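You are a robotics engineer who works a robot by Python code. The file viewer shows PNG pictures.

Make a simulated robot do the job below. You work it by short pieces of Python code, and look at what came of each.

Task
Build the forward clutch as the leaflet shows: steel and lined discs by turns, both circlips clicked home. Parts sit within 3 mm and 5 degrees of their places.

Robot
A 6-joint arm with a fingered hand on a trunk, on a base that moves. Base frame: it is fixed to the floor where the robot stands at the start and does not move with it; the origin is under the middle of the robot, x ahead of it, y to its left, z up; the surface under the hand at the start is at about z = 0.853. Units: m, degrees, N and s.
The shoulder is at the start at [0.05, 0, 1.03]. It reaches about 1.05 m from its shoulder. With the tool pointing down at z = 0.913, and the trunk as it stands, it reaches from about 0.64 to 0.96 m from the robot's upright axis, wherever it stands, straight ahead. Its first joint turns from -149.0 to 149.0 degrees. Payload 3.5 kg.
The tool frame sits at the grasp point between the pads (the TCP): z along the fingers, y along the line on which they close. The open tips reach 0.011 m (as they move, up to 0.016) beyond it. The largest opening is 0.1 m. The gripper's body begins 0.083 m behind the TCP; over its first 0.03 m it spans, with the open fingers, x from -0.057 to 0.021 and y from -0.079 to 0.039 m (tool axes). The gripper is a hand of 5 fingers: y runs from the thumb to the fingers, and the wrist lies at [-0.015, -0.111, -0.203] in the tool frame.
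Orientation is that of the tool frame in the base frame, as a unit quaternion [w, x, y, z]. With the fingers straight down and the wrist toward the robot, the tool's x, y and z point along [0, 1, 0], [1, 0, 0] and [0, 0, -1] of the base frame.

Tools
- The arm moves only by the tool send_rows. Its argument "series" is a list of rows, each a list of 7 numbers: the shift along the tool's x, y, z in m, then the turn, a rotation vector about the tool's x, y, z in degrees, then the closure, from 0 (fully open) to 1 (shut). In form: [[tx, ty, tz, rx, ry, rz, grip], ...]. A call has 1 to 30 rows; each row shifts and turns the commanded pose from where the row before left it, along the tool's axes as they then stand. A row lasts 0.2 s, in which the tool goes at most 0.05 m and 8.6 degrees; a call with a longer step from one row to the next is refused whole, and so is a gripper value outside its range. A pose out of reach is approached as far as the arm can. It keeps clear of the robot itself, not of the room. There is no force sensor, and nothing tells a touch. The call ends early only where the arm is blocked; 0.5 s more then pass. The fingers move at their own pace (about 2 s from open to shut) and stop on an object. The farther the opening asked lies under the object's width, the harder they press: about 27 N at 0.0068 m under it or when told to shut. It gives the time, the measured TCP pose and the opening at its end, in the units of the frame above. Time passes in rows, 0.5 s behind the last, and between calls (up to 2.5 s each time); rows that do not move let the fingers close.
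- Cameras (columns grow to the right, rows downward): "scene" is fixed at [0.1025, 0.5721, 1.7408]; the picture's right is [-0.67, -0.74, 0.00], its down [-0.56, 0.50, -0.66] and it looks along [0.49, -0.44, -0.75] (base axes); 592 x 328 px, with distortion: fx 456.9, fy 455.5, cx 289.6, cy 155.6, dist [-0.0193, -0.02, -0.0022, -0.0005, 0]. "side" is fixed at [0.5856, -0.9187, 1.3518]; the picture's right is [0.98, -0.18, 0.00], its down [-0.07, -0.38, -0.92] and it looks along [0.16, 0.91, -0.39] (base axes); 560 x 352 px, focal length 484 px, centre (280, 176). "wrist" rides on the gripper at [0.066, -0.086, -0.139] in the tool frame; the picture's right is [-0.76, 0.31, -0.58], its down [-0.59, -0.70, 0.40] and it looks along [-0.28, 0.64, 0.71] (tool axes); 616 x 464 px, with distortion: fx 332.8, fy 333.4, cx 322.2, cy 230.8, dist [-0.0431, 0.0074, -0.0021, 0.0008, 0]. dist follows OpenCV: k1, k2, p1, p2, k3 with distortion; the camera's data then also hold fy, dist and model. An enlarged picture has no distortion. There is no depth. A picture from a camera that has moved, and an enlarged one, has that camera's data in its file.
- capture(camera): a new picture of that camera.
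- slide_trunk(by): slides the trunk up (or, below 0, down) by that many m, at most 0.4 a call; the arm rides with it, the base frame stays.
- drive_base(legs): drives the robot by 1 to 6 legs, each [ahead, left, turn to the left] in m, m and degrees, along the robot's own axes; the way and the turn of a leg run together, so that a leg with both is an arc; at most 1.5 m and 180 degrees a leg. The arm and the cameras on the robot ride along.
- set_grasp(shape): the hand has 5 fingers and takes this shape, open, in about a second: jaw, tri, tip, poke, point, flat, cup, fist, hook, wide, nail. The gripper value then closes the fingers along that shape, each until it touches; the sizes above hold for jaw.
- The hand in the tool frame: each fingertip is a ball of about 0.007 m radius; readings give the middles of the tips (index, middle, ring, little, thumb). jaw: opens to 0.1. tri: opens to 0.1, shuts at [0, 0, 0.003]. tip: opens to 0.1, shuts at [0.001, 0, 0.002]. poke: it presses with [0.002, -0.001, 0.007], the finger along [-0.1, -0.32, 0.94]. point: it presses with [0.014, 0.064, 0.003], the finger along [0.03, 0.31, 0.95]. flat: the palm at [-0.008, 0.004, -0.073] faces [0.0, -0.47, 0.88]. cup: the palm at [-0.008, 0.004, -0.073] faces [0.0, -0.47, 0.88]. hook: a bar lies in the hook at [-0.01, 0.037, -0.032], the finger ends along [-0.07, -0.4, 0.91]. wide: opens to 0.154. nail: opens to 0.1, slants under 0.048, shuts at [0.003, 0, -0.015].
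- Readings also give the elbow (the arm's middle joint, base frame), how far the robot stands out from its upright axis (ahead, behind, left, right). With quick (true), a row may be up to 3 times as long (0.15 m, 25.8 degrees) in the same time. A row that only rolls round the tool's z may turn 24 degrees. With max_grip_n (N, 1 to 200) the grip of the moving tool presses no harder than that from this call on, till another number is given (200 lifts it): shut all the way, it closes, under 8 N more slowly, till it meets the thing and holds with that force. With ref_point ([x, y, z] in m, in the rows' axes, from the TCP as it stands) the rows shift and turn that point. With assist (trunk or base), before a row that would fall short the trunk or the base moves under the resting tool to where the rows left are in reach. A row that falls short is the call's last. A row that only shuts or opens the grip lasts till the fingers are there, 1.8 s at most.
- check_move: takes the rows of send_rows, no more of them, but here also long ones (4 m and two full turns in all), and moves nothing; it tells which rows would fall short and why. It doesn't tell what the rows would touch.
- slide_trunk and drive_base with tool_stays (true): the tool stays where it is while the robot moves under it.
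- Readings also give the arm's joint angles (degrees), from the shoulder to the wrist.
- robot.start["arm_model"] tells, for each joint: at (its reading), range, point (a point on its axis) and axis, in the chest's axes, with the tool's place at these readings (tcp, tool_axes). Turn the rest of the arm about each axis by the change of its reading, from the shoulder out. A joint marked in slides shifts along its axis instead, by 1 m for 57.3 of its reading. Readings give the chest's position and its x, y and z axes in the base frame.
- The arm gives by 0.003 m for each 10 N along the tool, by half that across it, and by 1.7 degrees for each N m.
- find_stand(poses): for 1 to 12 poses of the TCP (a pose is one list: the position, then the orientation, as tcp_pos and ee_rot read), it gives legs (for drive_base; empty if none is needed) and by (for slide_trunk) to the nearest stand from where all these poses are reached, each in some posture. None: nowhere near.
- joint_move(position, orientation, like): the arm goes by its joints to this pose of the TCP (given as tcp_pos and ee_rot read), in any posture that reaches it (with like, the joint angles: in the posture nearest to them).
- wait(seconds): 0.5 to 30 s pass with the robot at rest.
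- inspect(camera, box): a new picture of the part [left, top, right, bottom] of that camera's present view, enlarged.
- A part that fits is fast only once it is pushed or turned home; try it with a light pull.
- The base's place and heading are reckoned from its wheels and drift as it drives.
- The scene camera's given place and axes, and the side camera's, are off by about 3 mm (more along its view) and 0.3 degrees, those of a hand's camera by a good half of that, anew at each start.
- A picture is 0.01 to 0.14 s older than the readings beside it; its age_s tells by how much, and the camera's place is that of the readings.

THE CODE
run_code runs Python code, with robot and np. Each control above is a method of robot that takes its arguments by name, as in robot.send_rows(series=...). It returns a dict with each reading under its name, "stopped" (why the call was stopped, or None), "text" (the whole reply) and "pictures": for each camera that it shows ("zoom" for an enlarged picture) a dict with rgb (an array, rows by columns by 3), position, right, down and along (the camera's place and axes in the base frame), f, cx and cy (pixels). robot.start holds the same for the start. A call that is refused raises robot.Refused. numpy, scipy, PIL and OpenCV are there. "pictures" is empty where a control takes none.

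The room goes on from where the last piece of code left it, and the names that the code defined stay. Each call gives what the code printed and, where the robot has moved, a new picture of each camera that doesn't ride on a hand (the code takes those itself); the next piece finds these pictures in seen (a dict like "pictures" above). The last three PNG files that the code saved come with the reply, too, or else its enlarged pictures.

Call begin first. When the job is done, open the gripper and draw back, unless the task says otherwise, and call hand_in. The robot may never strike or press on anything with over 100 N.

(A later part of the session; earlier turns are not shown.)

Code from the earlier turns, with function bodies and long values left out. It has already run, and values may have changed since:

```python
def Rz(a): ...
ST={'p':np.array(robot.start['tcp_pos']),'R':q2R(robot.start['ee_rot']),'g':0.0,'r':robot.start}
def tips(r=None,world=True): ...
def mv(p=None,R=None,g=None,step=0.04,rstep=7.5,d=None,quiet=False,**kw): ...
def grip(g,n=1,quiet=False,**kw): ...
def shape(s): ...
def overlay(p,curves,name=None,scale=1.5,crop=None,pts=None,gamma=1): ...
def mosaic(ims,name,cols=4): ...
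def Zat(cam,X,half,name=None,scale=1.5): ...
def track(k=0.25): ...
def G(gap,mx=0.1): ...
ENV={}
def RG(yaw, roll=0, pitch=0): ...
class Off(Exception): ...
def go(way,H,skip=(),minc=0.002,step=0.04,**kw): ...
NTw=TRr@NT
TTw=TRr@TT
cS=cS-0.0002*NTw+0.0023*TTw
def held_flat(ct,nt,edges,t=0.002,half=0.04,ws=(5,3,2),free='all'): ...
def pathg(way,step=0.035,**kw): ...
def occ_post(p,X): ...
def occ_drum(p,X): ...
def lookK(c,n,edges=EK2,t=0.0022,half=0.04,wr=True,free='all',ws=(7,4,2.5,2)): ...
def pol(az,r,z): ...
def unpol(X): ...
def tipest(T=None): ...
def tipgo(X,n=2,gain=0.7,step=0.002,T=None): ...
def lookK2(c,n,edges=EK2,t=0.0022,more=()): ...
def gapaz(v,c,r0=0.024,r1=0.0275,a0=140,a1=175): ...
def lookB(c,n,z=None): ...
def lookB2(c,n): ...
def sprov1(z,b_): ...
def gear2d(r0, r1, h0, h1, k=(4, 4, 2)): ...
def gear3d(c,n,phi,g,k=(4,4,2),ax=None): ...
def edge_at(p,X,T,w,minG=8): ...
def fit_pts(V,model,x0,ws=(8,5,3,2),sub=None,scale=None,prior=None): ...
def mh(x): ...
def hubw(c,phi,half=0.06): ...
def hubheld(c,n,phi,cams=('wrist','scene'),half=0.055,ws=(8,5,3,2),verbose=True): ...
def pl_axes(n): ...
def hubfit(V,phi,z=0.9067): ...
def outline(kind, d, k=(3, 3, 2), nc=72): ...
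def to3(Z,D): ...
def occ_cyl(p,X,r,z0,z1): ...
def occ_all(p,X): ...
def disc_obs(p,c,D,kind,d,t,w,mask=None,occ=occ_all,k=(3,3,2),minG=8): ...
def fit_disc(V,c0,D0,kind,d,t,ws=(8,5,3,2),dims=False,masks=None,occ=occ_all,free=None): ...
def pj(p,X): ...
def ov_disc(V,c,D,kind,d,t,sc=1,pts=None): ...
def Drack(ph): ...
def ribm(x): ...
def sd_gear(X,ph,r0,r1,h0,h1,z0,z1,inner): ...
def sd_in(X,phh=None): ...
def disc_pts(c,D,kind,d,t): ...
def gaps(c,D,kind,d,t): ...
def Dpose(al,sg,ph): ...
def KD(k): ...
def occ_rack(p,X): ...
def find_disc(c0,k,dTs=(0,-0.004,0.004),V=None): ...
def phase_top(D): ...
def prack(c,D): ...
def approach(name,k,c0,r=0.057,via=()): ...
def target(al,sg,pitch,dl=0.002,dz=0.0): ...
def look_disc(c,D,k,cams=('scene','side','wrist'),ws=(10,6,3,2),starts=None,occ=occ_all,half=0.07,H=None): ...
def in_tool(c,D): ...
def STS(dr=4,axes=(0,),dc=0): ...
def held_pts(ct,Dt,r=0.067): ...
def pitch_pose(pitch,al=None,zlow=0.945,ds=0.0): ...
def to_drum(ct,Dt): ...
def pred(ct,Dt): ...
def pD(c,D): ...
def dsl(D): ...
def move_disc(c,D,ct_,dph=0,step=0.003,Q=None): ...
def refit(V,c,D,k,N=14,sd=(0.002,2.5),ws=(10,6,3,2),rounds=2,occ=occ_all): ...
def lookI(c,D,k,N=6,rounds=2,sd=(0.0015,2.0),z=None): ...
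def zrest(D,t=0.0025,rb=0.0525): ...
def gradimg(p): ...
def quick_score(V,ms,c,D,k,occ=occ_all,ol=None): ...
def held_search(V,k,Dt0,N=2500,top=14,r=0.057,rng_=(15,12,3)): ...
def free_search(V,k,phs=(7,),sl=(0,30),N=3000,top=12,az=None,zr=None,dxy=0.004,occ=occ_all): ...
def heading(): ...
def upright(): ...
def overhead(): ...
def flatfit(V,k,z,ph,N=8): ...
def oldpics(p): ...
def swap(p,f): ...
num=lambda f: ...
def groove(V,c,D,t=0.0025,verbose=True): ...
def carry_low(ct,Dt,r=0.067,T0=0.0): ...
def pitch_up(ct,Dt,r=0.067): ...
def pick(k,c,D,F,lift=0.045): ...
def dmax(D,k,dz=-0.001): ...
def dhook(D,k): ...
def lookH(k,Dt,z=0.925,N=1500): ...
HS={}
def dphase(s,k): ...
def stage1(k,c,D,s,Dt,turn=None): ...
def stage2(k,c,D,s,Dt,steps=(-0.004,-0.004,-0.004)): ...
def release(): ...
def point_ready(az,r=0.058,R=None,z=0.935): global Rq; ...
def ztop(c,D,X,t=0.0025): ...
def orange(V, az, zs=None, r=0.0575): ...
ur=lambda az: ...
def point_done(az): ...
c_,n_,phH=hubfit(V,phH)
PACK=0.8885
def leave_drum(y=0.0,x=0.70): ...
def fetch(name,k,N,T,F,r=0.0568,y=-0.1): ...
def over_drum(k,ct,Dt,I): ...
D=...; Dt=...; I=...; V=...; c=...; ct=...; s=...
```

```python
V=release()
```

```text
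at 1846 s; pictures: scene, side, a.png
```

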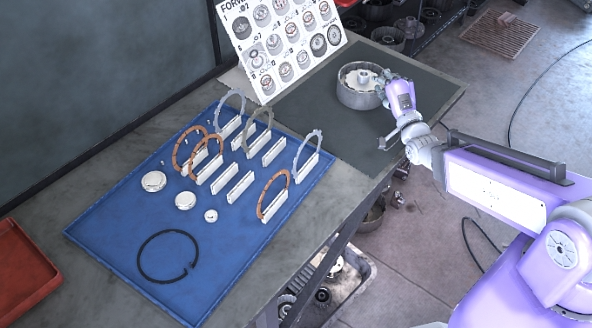

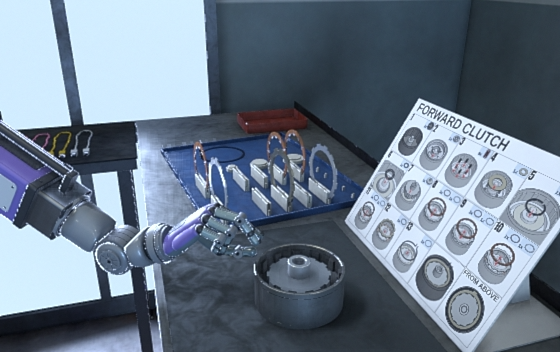

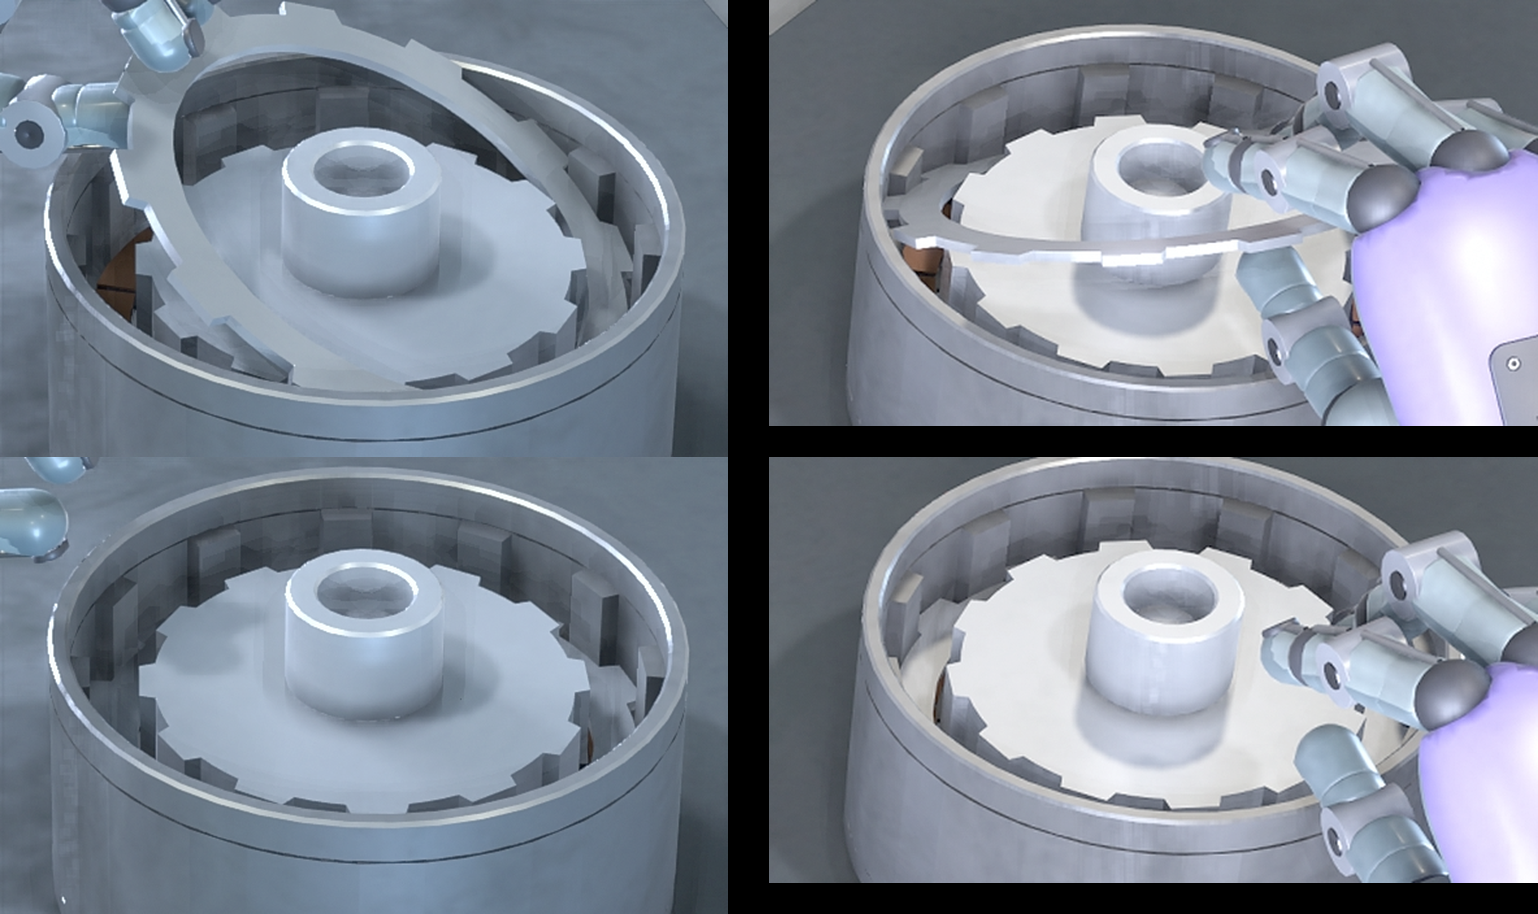

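```python
def check_flat(k):
    global phH
    V=overhead();t=KD(k)[2];c,D=flatfit(V,k,PACK+t/2,7);print('expected z',PACK+t/2)
    if k=='L': groove(V,c,D)
    c_,n_,phH=hubfit(V,phH);mosaic(ov_disc(V[1:2],c,D,*KD(k),sc=1.5)+[overlay(V[2],[],scale=1.5,gamma=0.7)],'a.png',2);return c,D,V
upright();c,D,V=check_flat('S')
```

```text
path clearance (0.0194, 'wall', (0, -13, 3), array([ 0.661, -0.252,  0.959])) IK bad [] 0 end q [ 23.6  97.1   0.    8.7   0.1 -60.1  -0.2]
path clearance (0.0409, 'wall', (-9, 14, 3), array([ 0.715, -0.345,  0.975])) IK bad [] 0 end q [ 29.3  91.    0.   14.2   5.  -76.9 -19.8]
rim fix [ 0.5 -0.4 -1.6] 269 [113, 112, 112, 112, 112] s,l,z [  0.    0.6 889.6] slope 0.0 toward -169.2 phase 8.1
expected z 0.8897499999999999
hub 268 phase -8.5 ring s,l,z [ -0.6  -0.3 906.6] slope -0.0 side tilt 0.0
at 1853 s; pictures: scene, side, a.png
```

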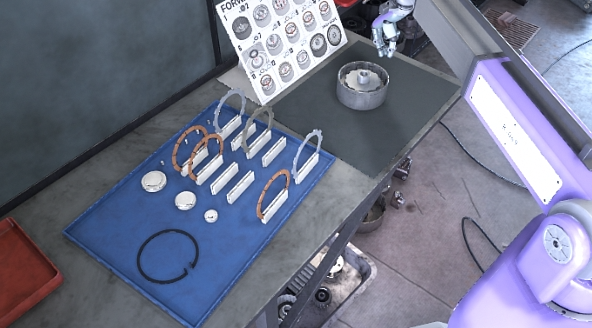

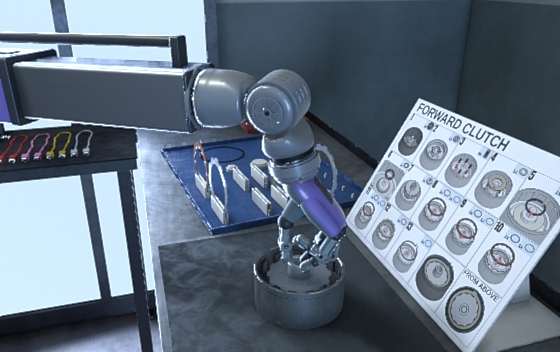

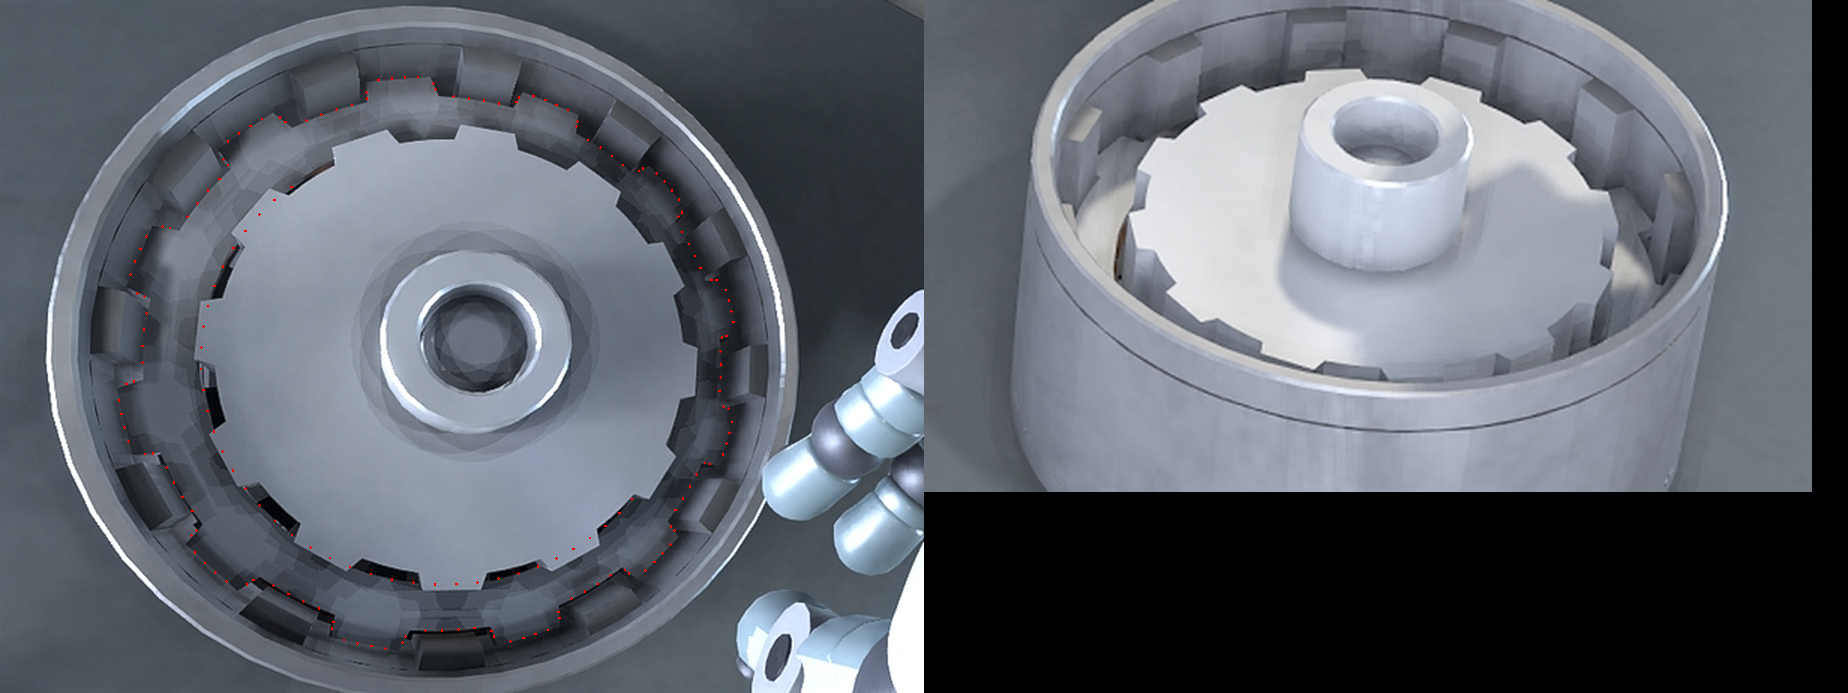

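```python
PACK=0.891
c,D,ct,Dt,I=fetch('L2','L',0.0504,0.0,16,r=0.0563,y=0.0)
c,D,V,s,ct,Dt=over_drum('L',ct,Dt,I);print(dphase(s,'L'))
```

```text
[139, 139, 138, 138, 125, 124] N,T [50.4 -0.4] z 0.9171 yaw 0.5 lean -0.0 top at tooth + 4.5
path clearance (0.0308, 'L3', (-8, 18, 4), array([0.782, 0.23 , 1.006])) IK bad [] 0 end q [-16.7  91.7   0.   10.1  -2.2 -54.7   3.6]
fine err mm [ 0.2 -1.   0.8] rot [-0.23 -0.21 -0.15]
tips off plane [ 18.5  18.1 -19. ] radius [57.4 57.4 56.6]
off -0.4 rad 57.1
1867.2 gap 0.0 idx [8.7 3.5 1.3] thumb [ 0.  -8.6  3.5] mid [-10.4   4.    4.2]
[173, 173, 173, 173, 172] grooves [(-0.25, 4.1), (-0.25, 6.0)] -> -0.25
N,T [48.2 -2.9] z 0.9611 yaw -1.7 lean 1.1 top at tooth + 5.9
   in tool c [-0.8 -0.8 58.6] twist -1.6 droop -1.0 tips off plane [ 5.7  6.1 -6.3] radius [57.5 57.1 55.4]
path clearance (0.0149, 'rackL3', (-7, 0, 121), array([0.782, 0.23 , 1.022])) IK bad [] 0 end q [ 23.6  97.5   0.    8.7   0.1 -60.5  -0.1]
path clearance (0.0227, 'bossD', (-7, 0, 121), array([ 0.729, -0.279,  1.072])) IK bad [] 0 end q [23.6 64.8  0.   3.  -0.2 42.2  0.2]
[146, 145, 145, 145, 145] grooves [(0.0, 4.6), (-0.25, 1.1)] -> 0.0
s,l,z [ 26.9   1.2 974.1] slope 24.8 toward -17.2 phase 3.2
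   in tool c [ 1.8 -6.  61.3] twist 2.6 droop 4.7 tips off plane [ 4.9  4.8 -6.1] radius [60.8 59.7 58.7]
3.3402449227099567
at 1880 s; pictures: scene, side, a.png
```

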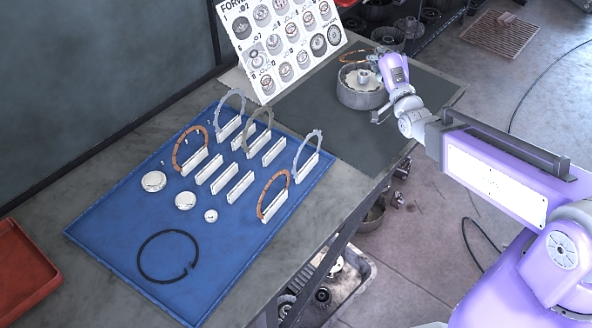

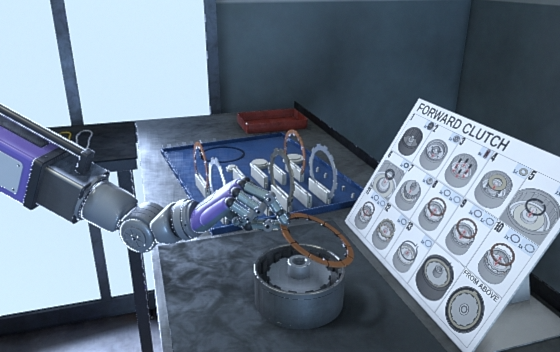

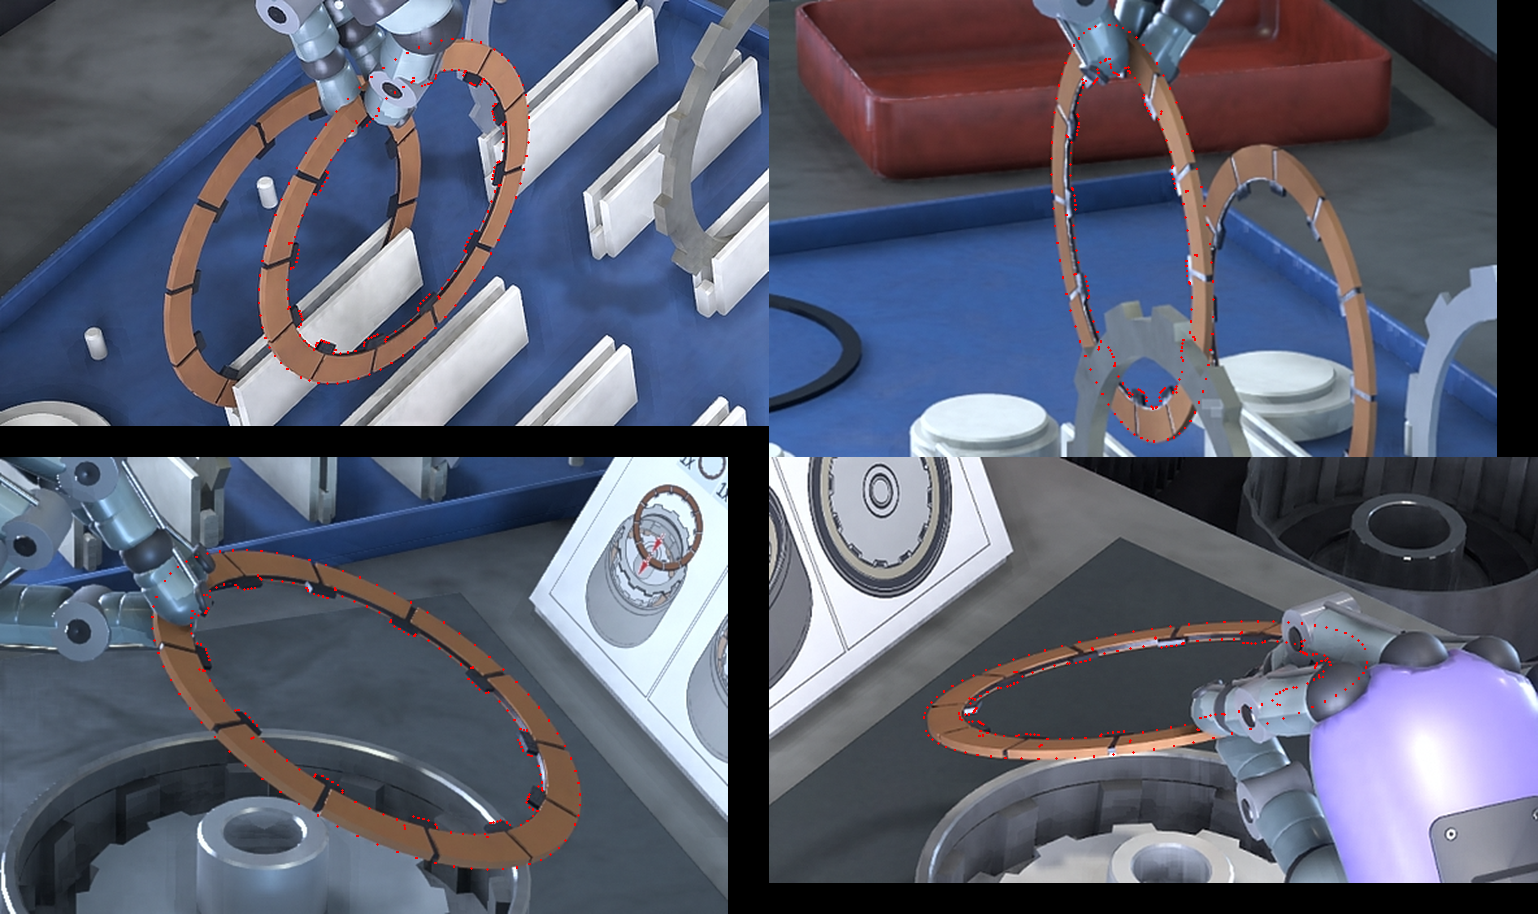

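```python
def insert(k,c,D,s,Dt,steps=(-0.004,-0.004,-0.003,-0.003),turn=None):
    c,D,V,s,ct,Dt=stage1(k,c,D,s,Dt,turn);I=ov_disc(V,c,D,*KD(k),sc=1.3)
    if HS['sc']>90:
        c,D,V,s,ct,Dt=stage2(k,c,D,s,Dt,steps=steps);I+=ov_disc(V,c,D,*KD(k),sc=1.3)
    mosaic(I,'a.png',2);return c,D,V,s,ct,Dt
c,D,V,s,ct,Dt=insert('L',c,D,s,Dt)
```

```text
[143, 142, 142, 142, 141] gr 0.25 s,l,z [  1.2   2.  952.9] slope 25.0 toward -11.1 phase 8.6
     {'wall': 11.84, 'rib': 17.35, 'hub': 19.73, 'pack': 34.34}   in tool c [ 3.4 -5.6 60. ] twist 4.0 droop 4.5 tips off plane [ 4.8  4.6 -7.7] radius [59.4 57.7 56.6]
[150, 118, 113, 113, 112] gr -0.75 s,l,z [  2.   -0.3 940.9] slope 25.4 toward -18.4 phase 5.7
     {'wall': 7.24, 'rib': 7.11, 'hub': 9.14, 'pack': 22.0}   in tool c [ 3.8 -8.2 60.9] twist 1.3 droop 5.6 tips off plane [ 6.   6.6 -5.1] radius [60.5 59.3 59.3]
[147, 146, 146, 145, 145] gr -0.75 s,l,z [  3.8  -0.2 935.8] slope 25.6 toward -18.0 phase 5.8
     {'wall': 4.88, 'rib': 3.09, 'hub': 5.33, 'pack': 16.67}   in tool c [ 3.  -5.9 60.2] twist 1.3 droop 5.7 tips off plane [ 3.7  4.3 -7.4] radius [59.7 58.2 58.3]
hook 0.004591279080664475 max 0.0062499999999999995
[145, 145, 143, 143, 143] gr 0.25 s,l,z [  3.    0.6 931.2] slope 25.6 toward -18.0 phase 5.8
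     {'wall': 4.9, 'rib': 2.3, 'hub': 0.69, 'pack': 12.06}   in tool c [ 2.7 -6.5 60.4] twist 1.3 droop 5.6 tips off plane [ 4.3  4.9 -6.8] radius [59.9 58.3 58.5]
      over rest 0.7 thumb room (0.0097, 'wall', (0, -28, -17))
[138, 137, 137, 136, 135] gr 0.0 s,l,z [  5.4   0.9 926.7] slope 25.6 toward -17.8 phase 6.5
     {'wall': 3.66, 'rib': -0.27, 'hub': 0.98, 'pack': 7.55}   in tool c [ 2.8 -6.4 61.2] twist 1.2 droop 5.7 tips off plane [ 4.1  4.8 -6.9] radius [60.7 59.2 59.3]
      over rest -3.8 thumb room (0.0053, 'wall', (0, -28, -17))
at 1887 s; pictures: scene, side, a.png
```

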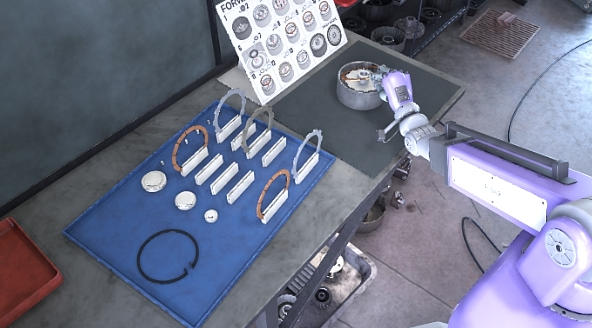

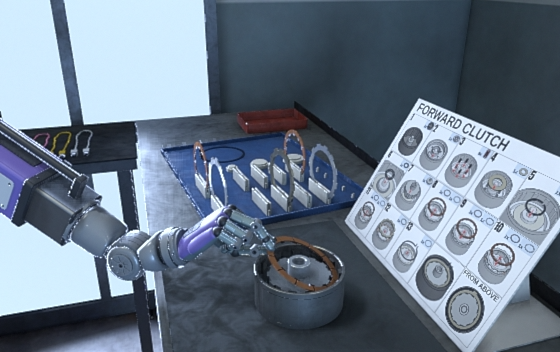

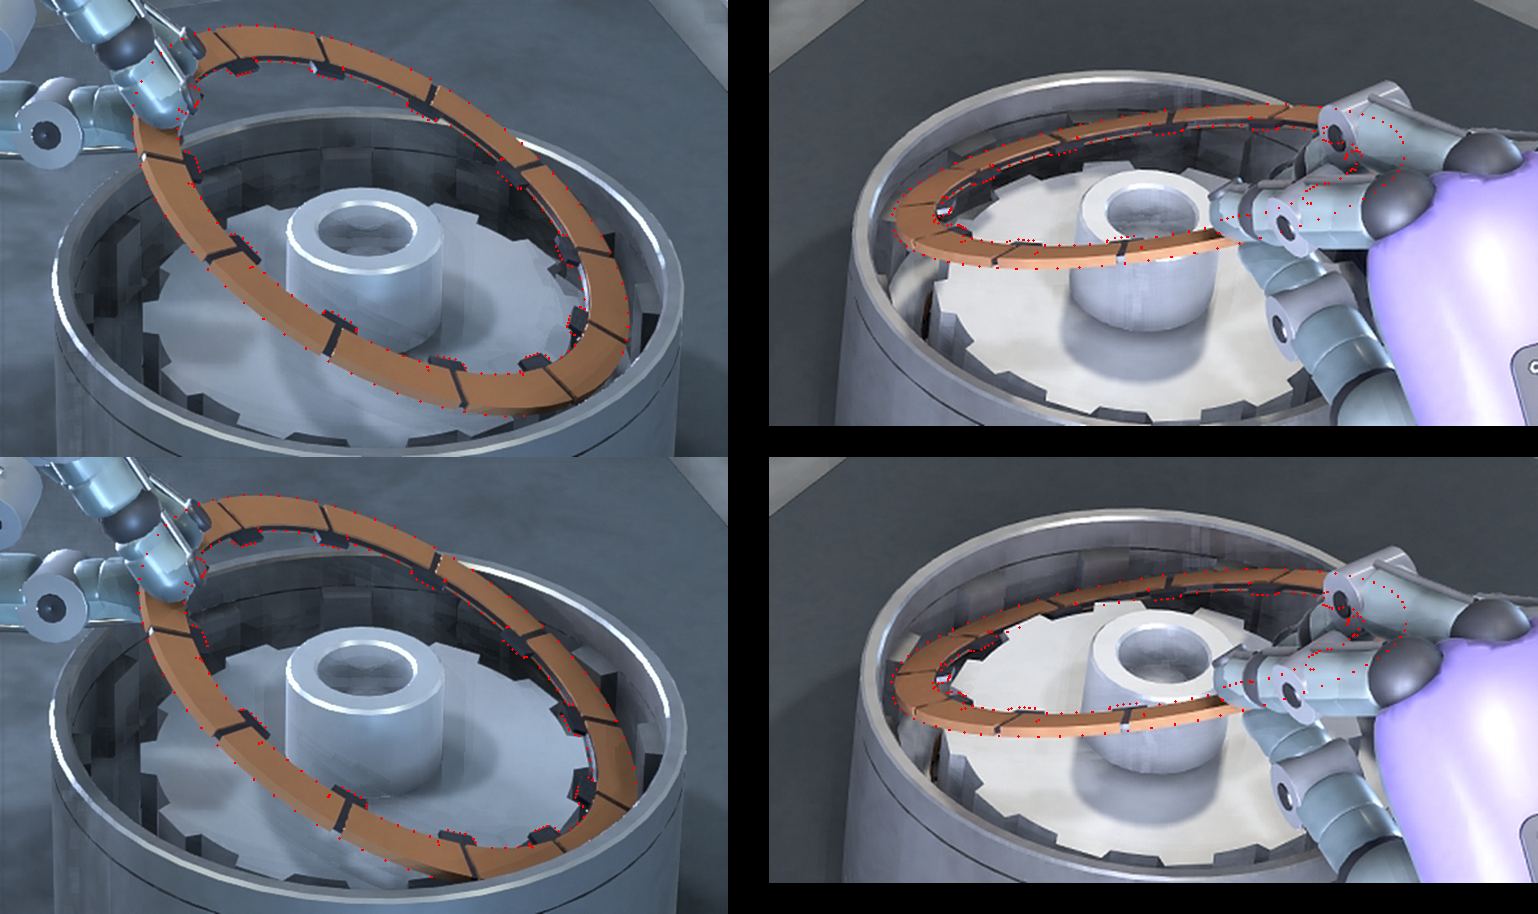

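```python
V=release()
```

```text
at 1891 s; pictures: scene, side, a.png
```

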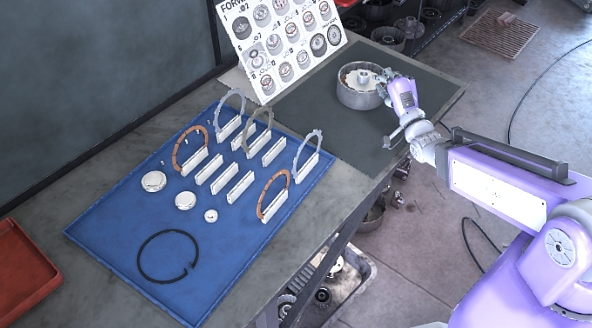

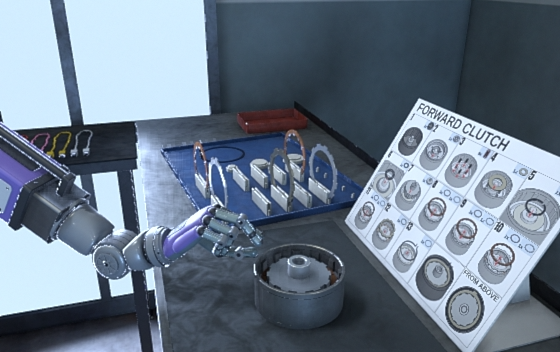

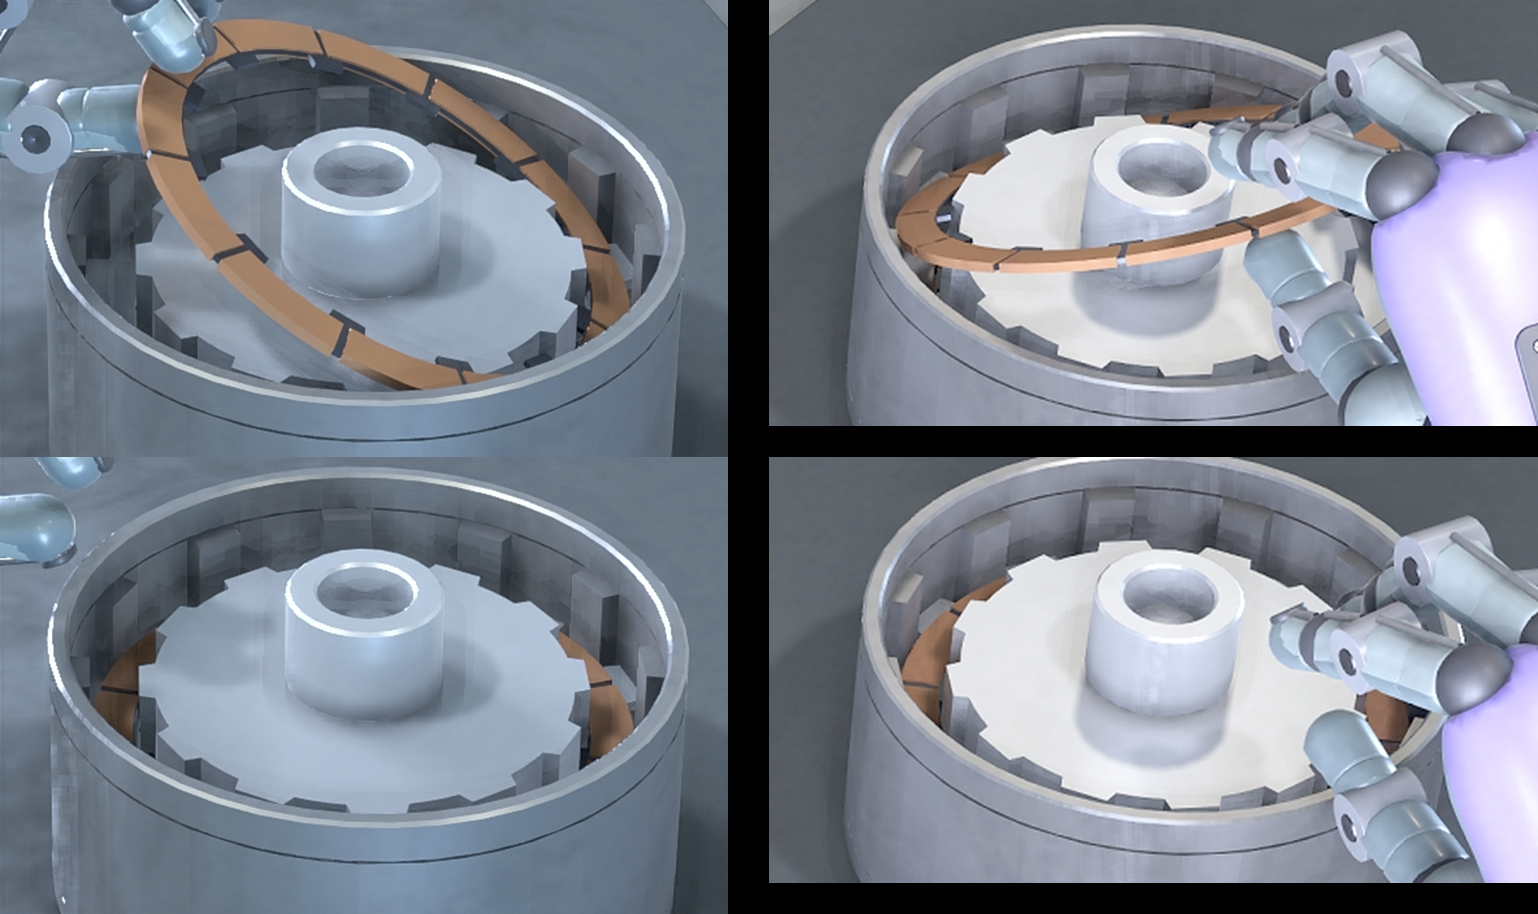

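```python
upright();c,D,V=check_flat('L')
```

```text
path clearance (0.0192, 'wall', (0, -14, 3), array([ 0.662, -0.256,  0.959])) IK bad [] 0 end q [ 23.6  97.1   0.    8.6   0.1 -60.1  -0.1]
path clearance (0.0406, 'wall', (-9, 13, 3), array([ 0.715, -0.345,  0.975])) IK bad [] 0 end q [ 29.3  91.1   0.   14.2   5.  -76.9 -19.8]
rim fix [ 1.  -0.  -0.8] 275 [102, 100, 100, 100, 100] s,l,z [ -0.8  -0.1 892.1] slope 0.5 toward 46.5 phase 6.3
expected z 0.89225
grooves [(-0.5, 0.8), (0.0, 11.2), (14.5, 0.0)] -> 0.0
hub 273 phase -8.4 ring s,l,z [ -0.7  -0.2 906.7] slope 0.0 side tilt 0.1
at 1897 s; pictures: scene, side, a.png
```

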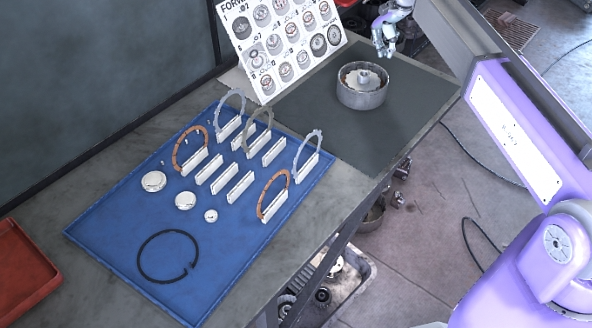

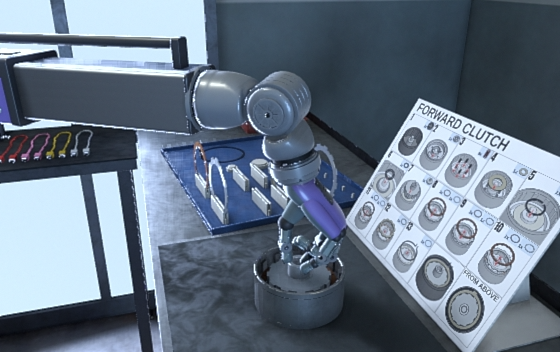

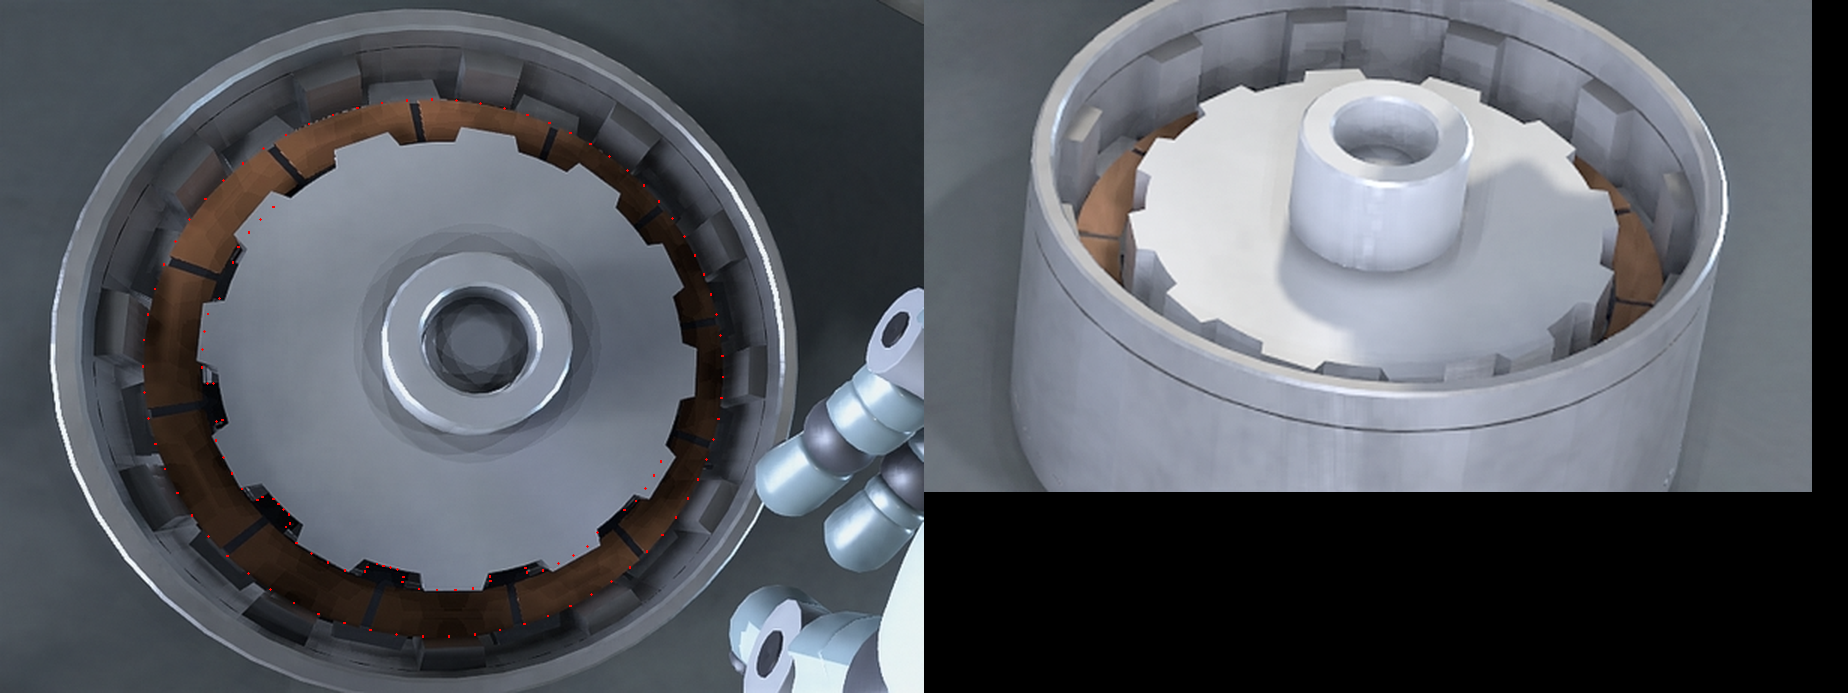

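```python
PACK=0.8935
c,D,ct,Dt,I=fetch('S4','S',0.10,-0.142,20)
go([(ST['p']-0.055*NTw+[0,0,0.005],ST['R'])],held_pts(ct,Dt),minc=0.004,step=0.015)
c,D,V,s,ct,Dt=over_drum('S',ct,Dt,I);print(dphase(s,'S'))
```

```text
[212, 86, 82, 80, 49, 48] N,T [ 100.2 -154.9] z 0.9224 yaw 0.1 lean 0.1 top at tooth + -8.4
path clearance (0.0707, 'E', (0, -30, -17), array([0.867, 0.092, 1.012])) IK bad [] 0 end q [ -4.   91.9   0.   13.4   7.1 -55.5 -11.8]
fine err mm [ 0.6 -0.3  0.3] rot [-0.11  0.01 -0.  ]
tips off plane [ 19.7  19.2 -18.1] radius [57.9 57.3 57.5]
off 0.7 rad 57.6
1909.8 gap 0.0 idx [8.9 4.3 1. ] thumb [-0.1 -6.5  2. ] mid [-10.1   4.2   3.8]
[264, 264, 264, 264, 264] N,T [  98.9 -153.9] z 0.9689 yaw -2.4 lean 0.2 top at tooth + -8.8
   in tool c [ 1.8 -1.3 59.7] twist -2.5 droop -0.1 tips off plane [ 5.4  6.1 -5. ] radius [59.1 57.1 57.7]
path clearance (0.0148, 'rackS4', (-5, -1, 126), array([0.863, 0.091, 1.028])) IK bad [] 0 end q [ -3.2  93.8   0.   10.4   7.5 -57.4 -12.5]
path clearance (0.0157, 'bossD', (-5, -1, 126), array([ 0.737, -0.262,  1.07 ])) IK bad [] 0 end q [ 23.6  97.6   0.    8.7   0.1 -60.6  -0.1]
path clearance (0.0173, 'bossD', (-5, -1, 126), array([ 0.729, -0.279,  1.072])) IK bad [] 0 end q [23.6 64.8  0.   3.  -0.1 42.2  0.1]
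[183, 182, 182, 182, 182] s,l,z [ 25.5   0.1 968.9] slope 31.4 toward -34.8 phase 13.1
   in tool c [ -0.5 -10.5  59.4] twist -5.8 droop 10.9 tips off plane [ 3.5  3.4 -8.6] radius [60.8 57.9 57. ]
-6.074794830709891
at 1922 s; pictures: scene, side, a.png
```

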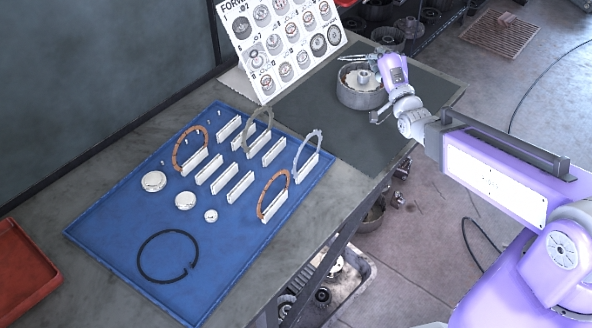

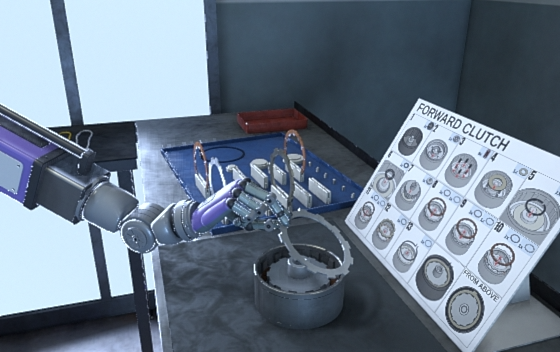

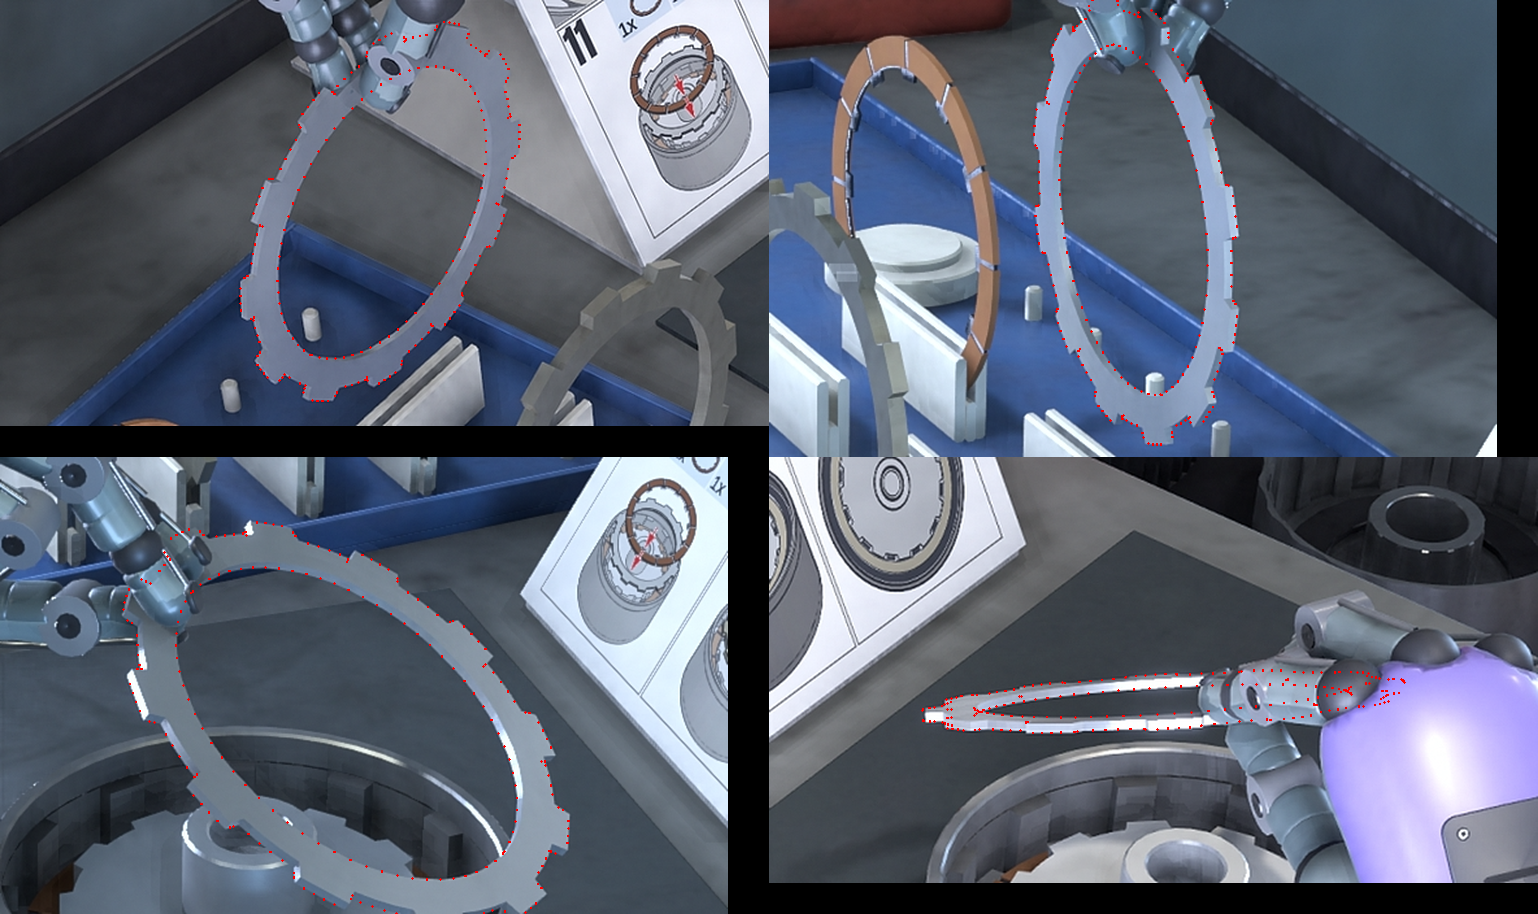

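```python
c,D,V,s,ct,Dt=insert('S',c,D,s,Dt,steps=(-0.004,-0.004,-0.004,-0.003,-0.003))
```

```text
[174, 173, 173, 173, 173] s,l,z [  1.3  -0.1 955.6] slope 31.5 toward -38.8 phase 7.0
     {'wall': 9.1, 'rib': 13.18, 'hub': 15.05, 'pack': 26.38}   in tool c [ -0.3 -11.2  58.4] twist -4.9 droop 11.0 tips off plane [ 4.1  6.1 -6.5] radius [58.8 57.3 56.7]
[167, 166, 166, 165, 165] s,l,z [  2.5  -2.4 946.9] slope 31.5 toward -38.7 phase 6.9
     {'wall': 3.37, 'rib': 4.65, 'hub': 7.8, 'pack': 17.67}   in tool c [ -1.4 -10.7  58.7] twist -4.8 droop 11.0 tips off plane [ 3.4  5.4 -7.2] radius [59.1 57.3 56.8]
[162, 162, 162, 162, 162] s,l,z [  4.8  -1.4 939.9] slope 31.5 toward -38.9 phase 6.9
     {'wall': 1.34, 'rib': 2.37, 'hub': 4.75, 'pack': 10.71}   in tool c [ -1.2 -10.5  59.5] twist -4.9 droop 11.0 tips off plane [ 3.1  5.1 -7.6] radius [59.8 58.1 57.6]
hook 0.0072760813107273 max 0.007
[158, 158, 158, 158, 157] s,l,z [  6.3  -1.6 935.8] slope 31.5 toward -38.9 phase 6.8
     {'wall': 0.29, 'rib': 1.58, 'hub': 0.61, 'pack': 6.57}   in tool c [ -1.3 -11.7  59.8] twist -4.9 droop 11.0 tips off plane [ 4.2  6.2 -6.4] radius [60.3 58.6 58.1]
      over rest 0.6 thumb room (0.0189, 'wall', (0, -30, -23))
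[156, 154, 153, 153, 153] s,l,z [  5.8  -1.7 933.6] slope 31.0 toward -38.9 phase 6.7
     {'wall': 0.56, 'rib': 1.23, 'hub': -0.89, 'pack': 4.81}   in tool c [-1.8 -9.6 59.4] twist -4.9 droop 10.5 tips off plane [ 2.9  4.6 -8. ] radius [60.1 57.7 57.4]
      over rest -1.3 thumb room (0.0145, 'wall', (0, -28, -17))
[154, 153, 153, 153, 153] s,l,z [  5.3  -1.1 930.7] slope 29.1 toward -35.3 phase 6.7
     {'wall': -0.09, 'rib': 0.95, 'hub': -0.68, 'pack': 3.72}   in tool c [ -2.1 -10.9  59.1] twist -2.9 droop 8.8 tips off plane [ 6.4  7.4 -4.9] radius [60.2 57.4 57.5]
      over rest -2.6 thumb room (0.0129, 'wall', (0, -28, -17))
[149, 148, 148, 147, 147] s,l,z [  5.4  -0.9 928.7] slope 29.0 toward -37.9 phase 6.9
     {'wall': -0.61, 'rib': 0.31, 'hub': -0.56, 'pack': 2.0}   in tool c [-2.4 -8.5 61.2] twist -4.0 droop 8.7 tips off plane [ 3.6  4.9 -7.6] radius [61.9 59.1 59.2]
      over rest -4.5 thumb room (0.0093, 'wall', (0, -28, -17))
[149, 149, 149, 149, 148] s,l,z [  5.   -0.7 927.7] slope 26.2 toward -37.9 phase 7.0
     {'wall': -0.64, 'rib': 0.06, 'hub': 0.21, 'pack': 3.8}   in tool c [-0.8 -6.1 59.5] twist -3.7 droop 5.9 tips off plane [ 3.4  5.7 -6.7] radius [59.6 57.1 57.6]
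      over rest -3.3 thumb room (0.0054, 'wall', (0, -28, -17))
at 1931 s; pictures: scene, side, a.png
```

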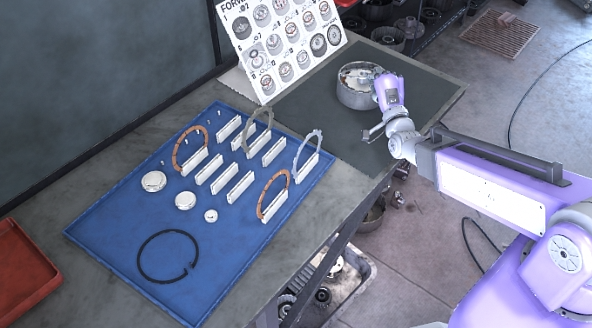

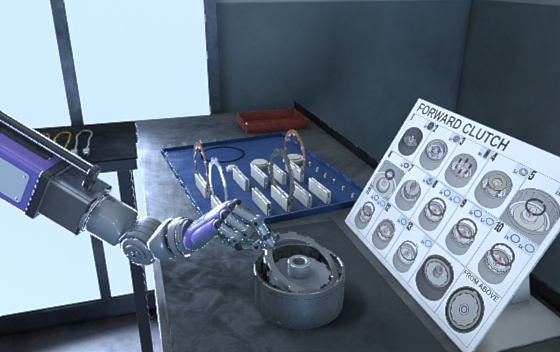

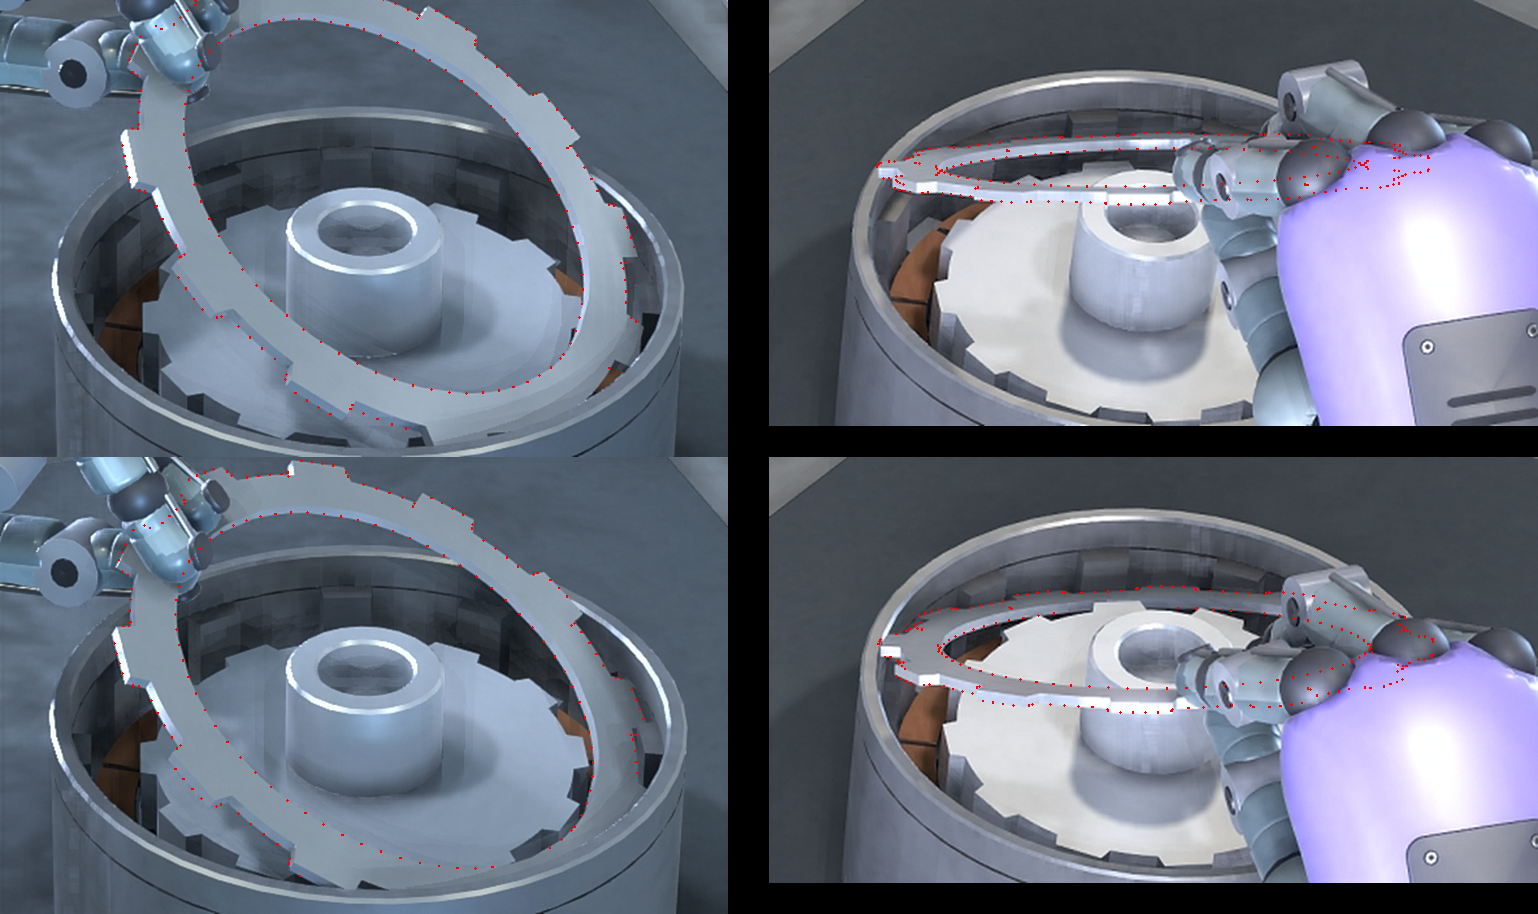

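```python
V=release()
```

```text
at 1934 s; pictures: scene, side, a.png
```

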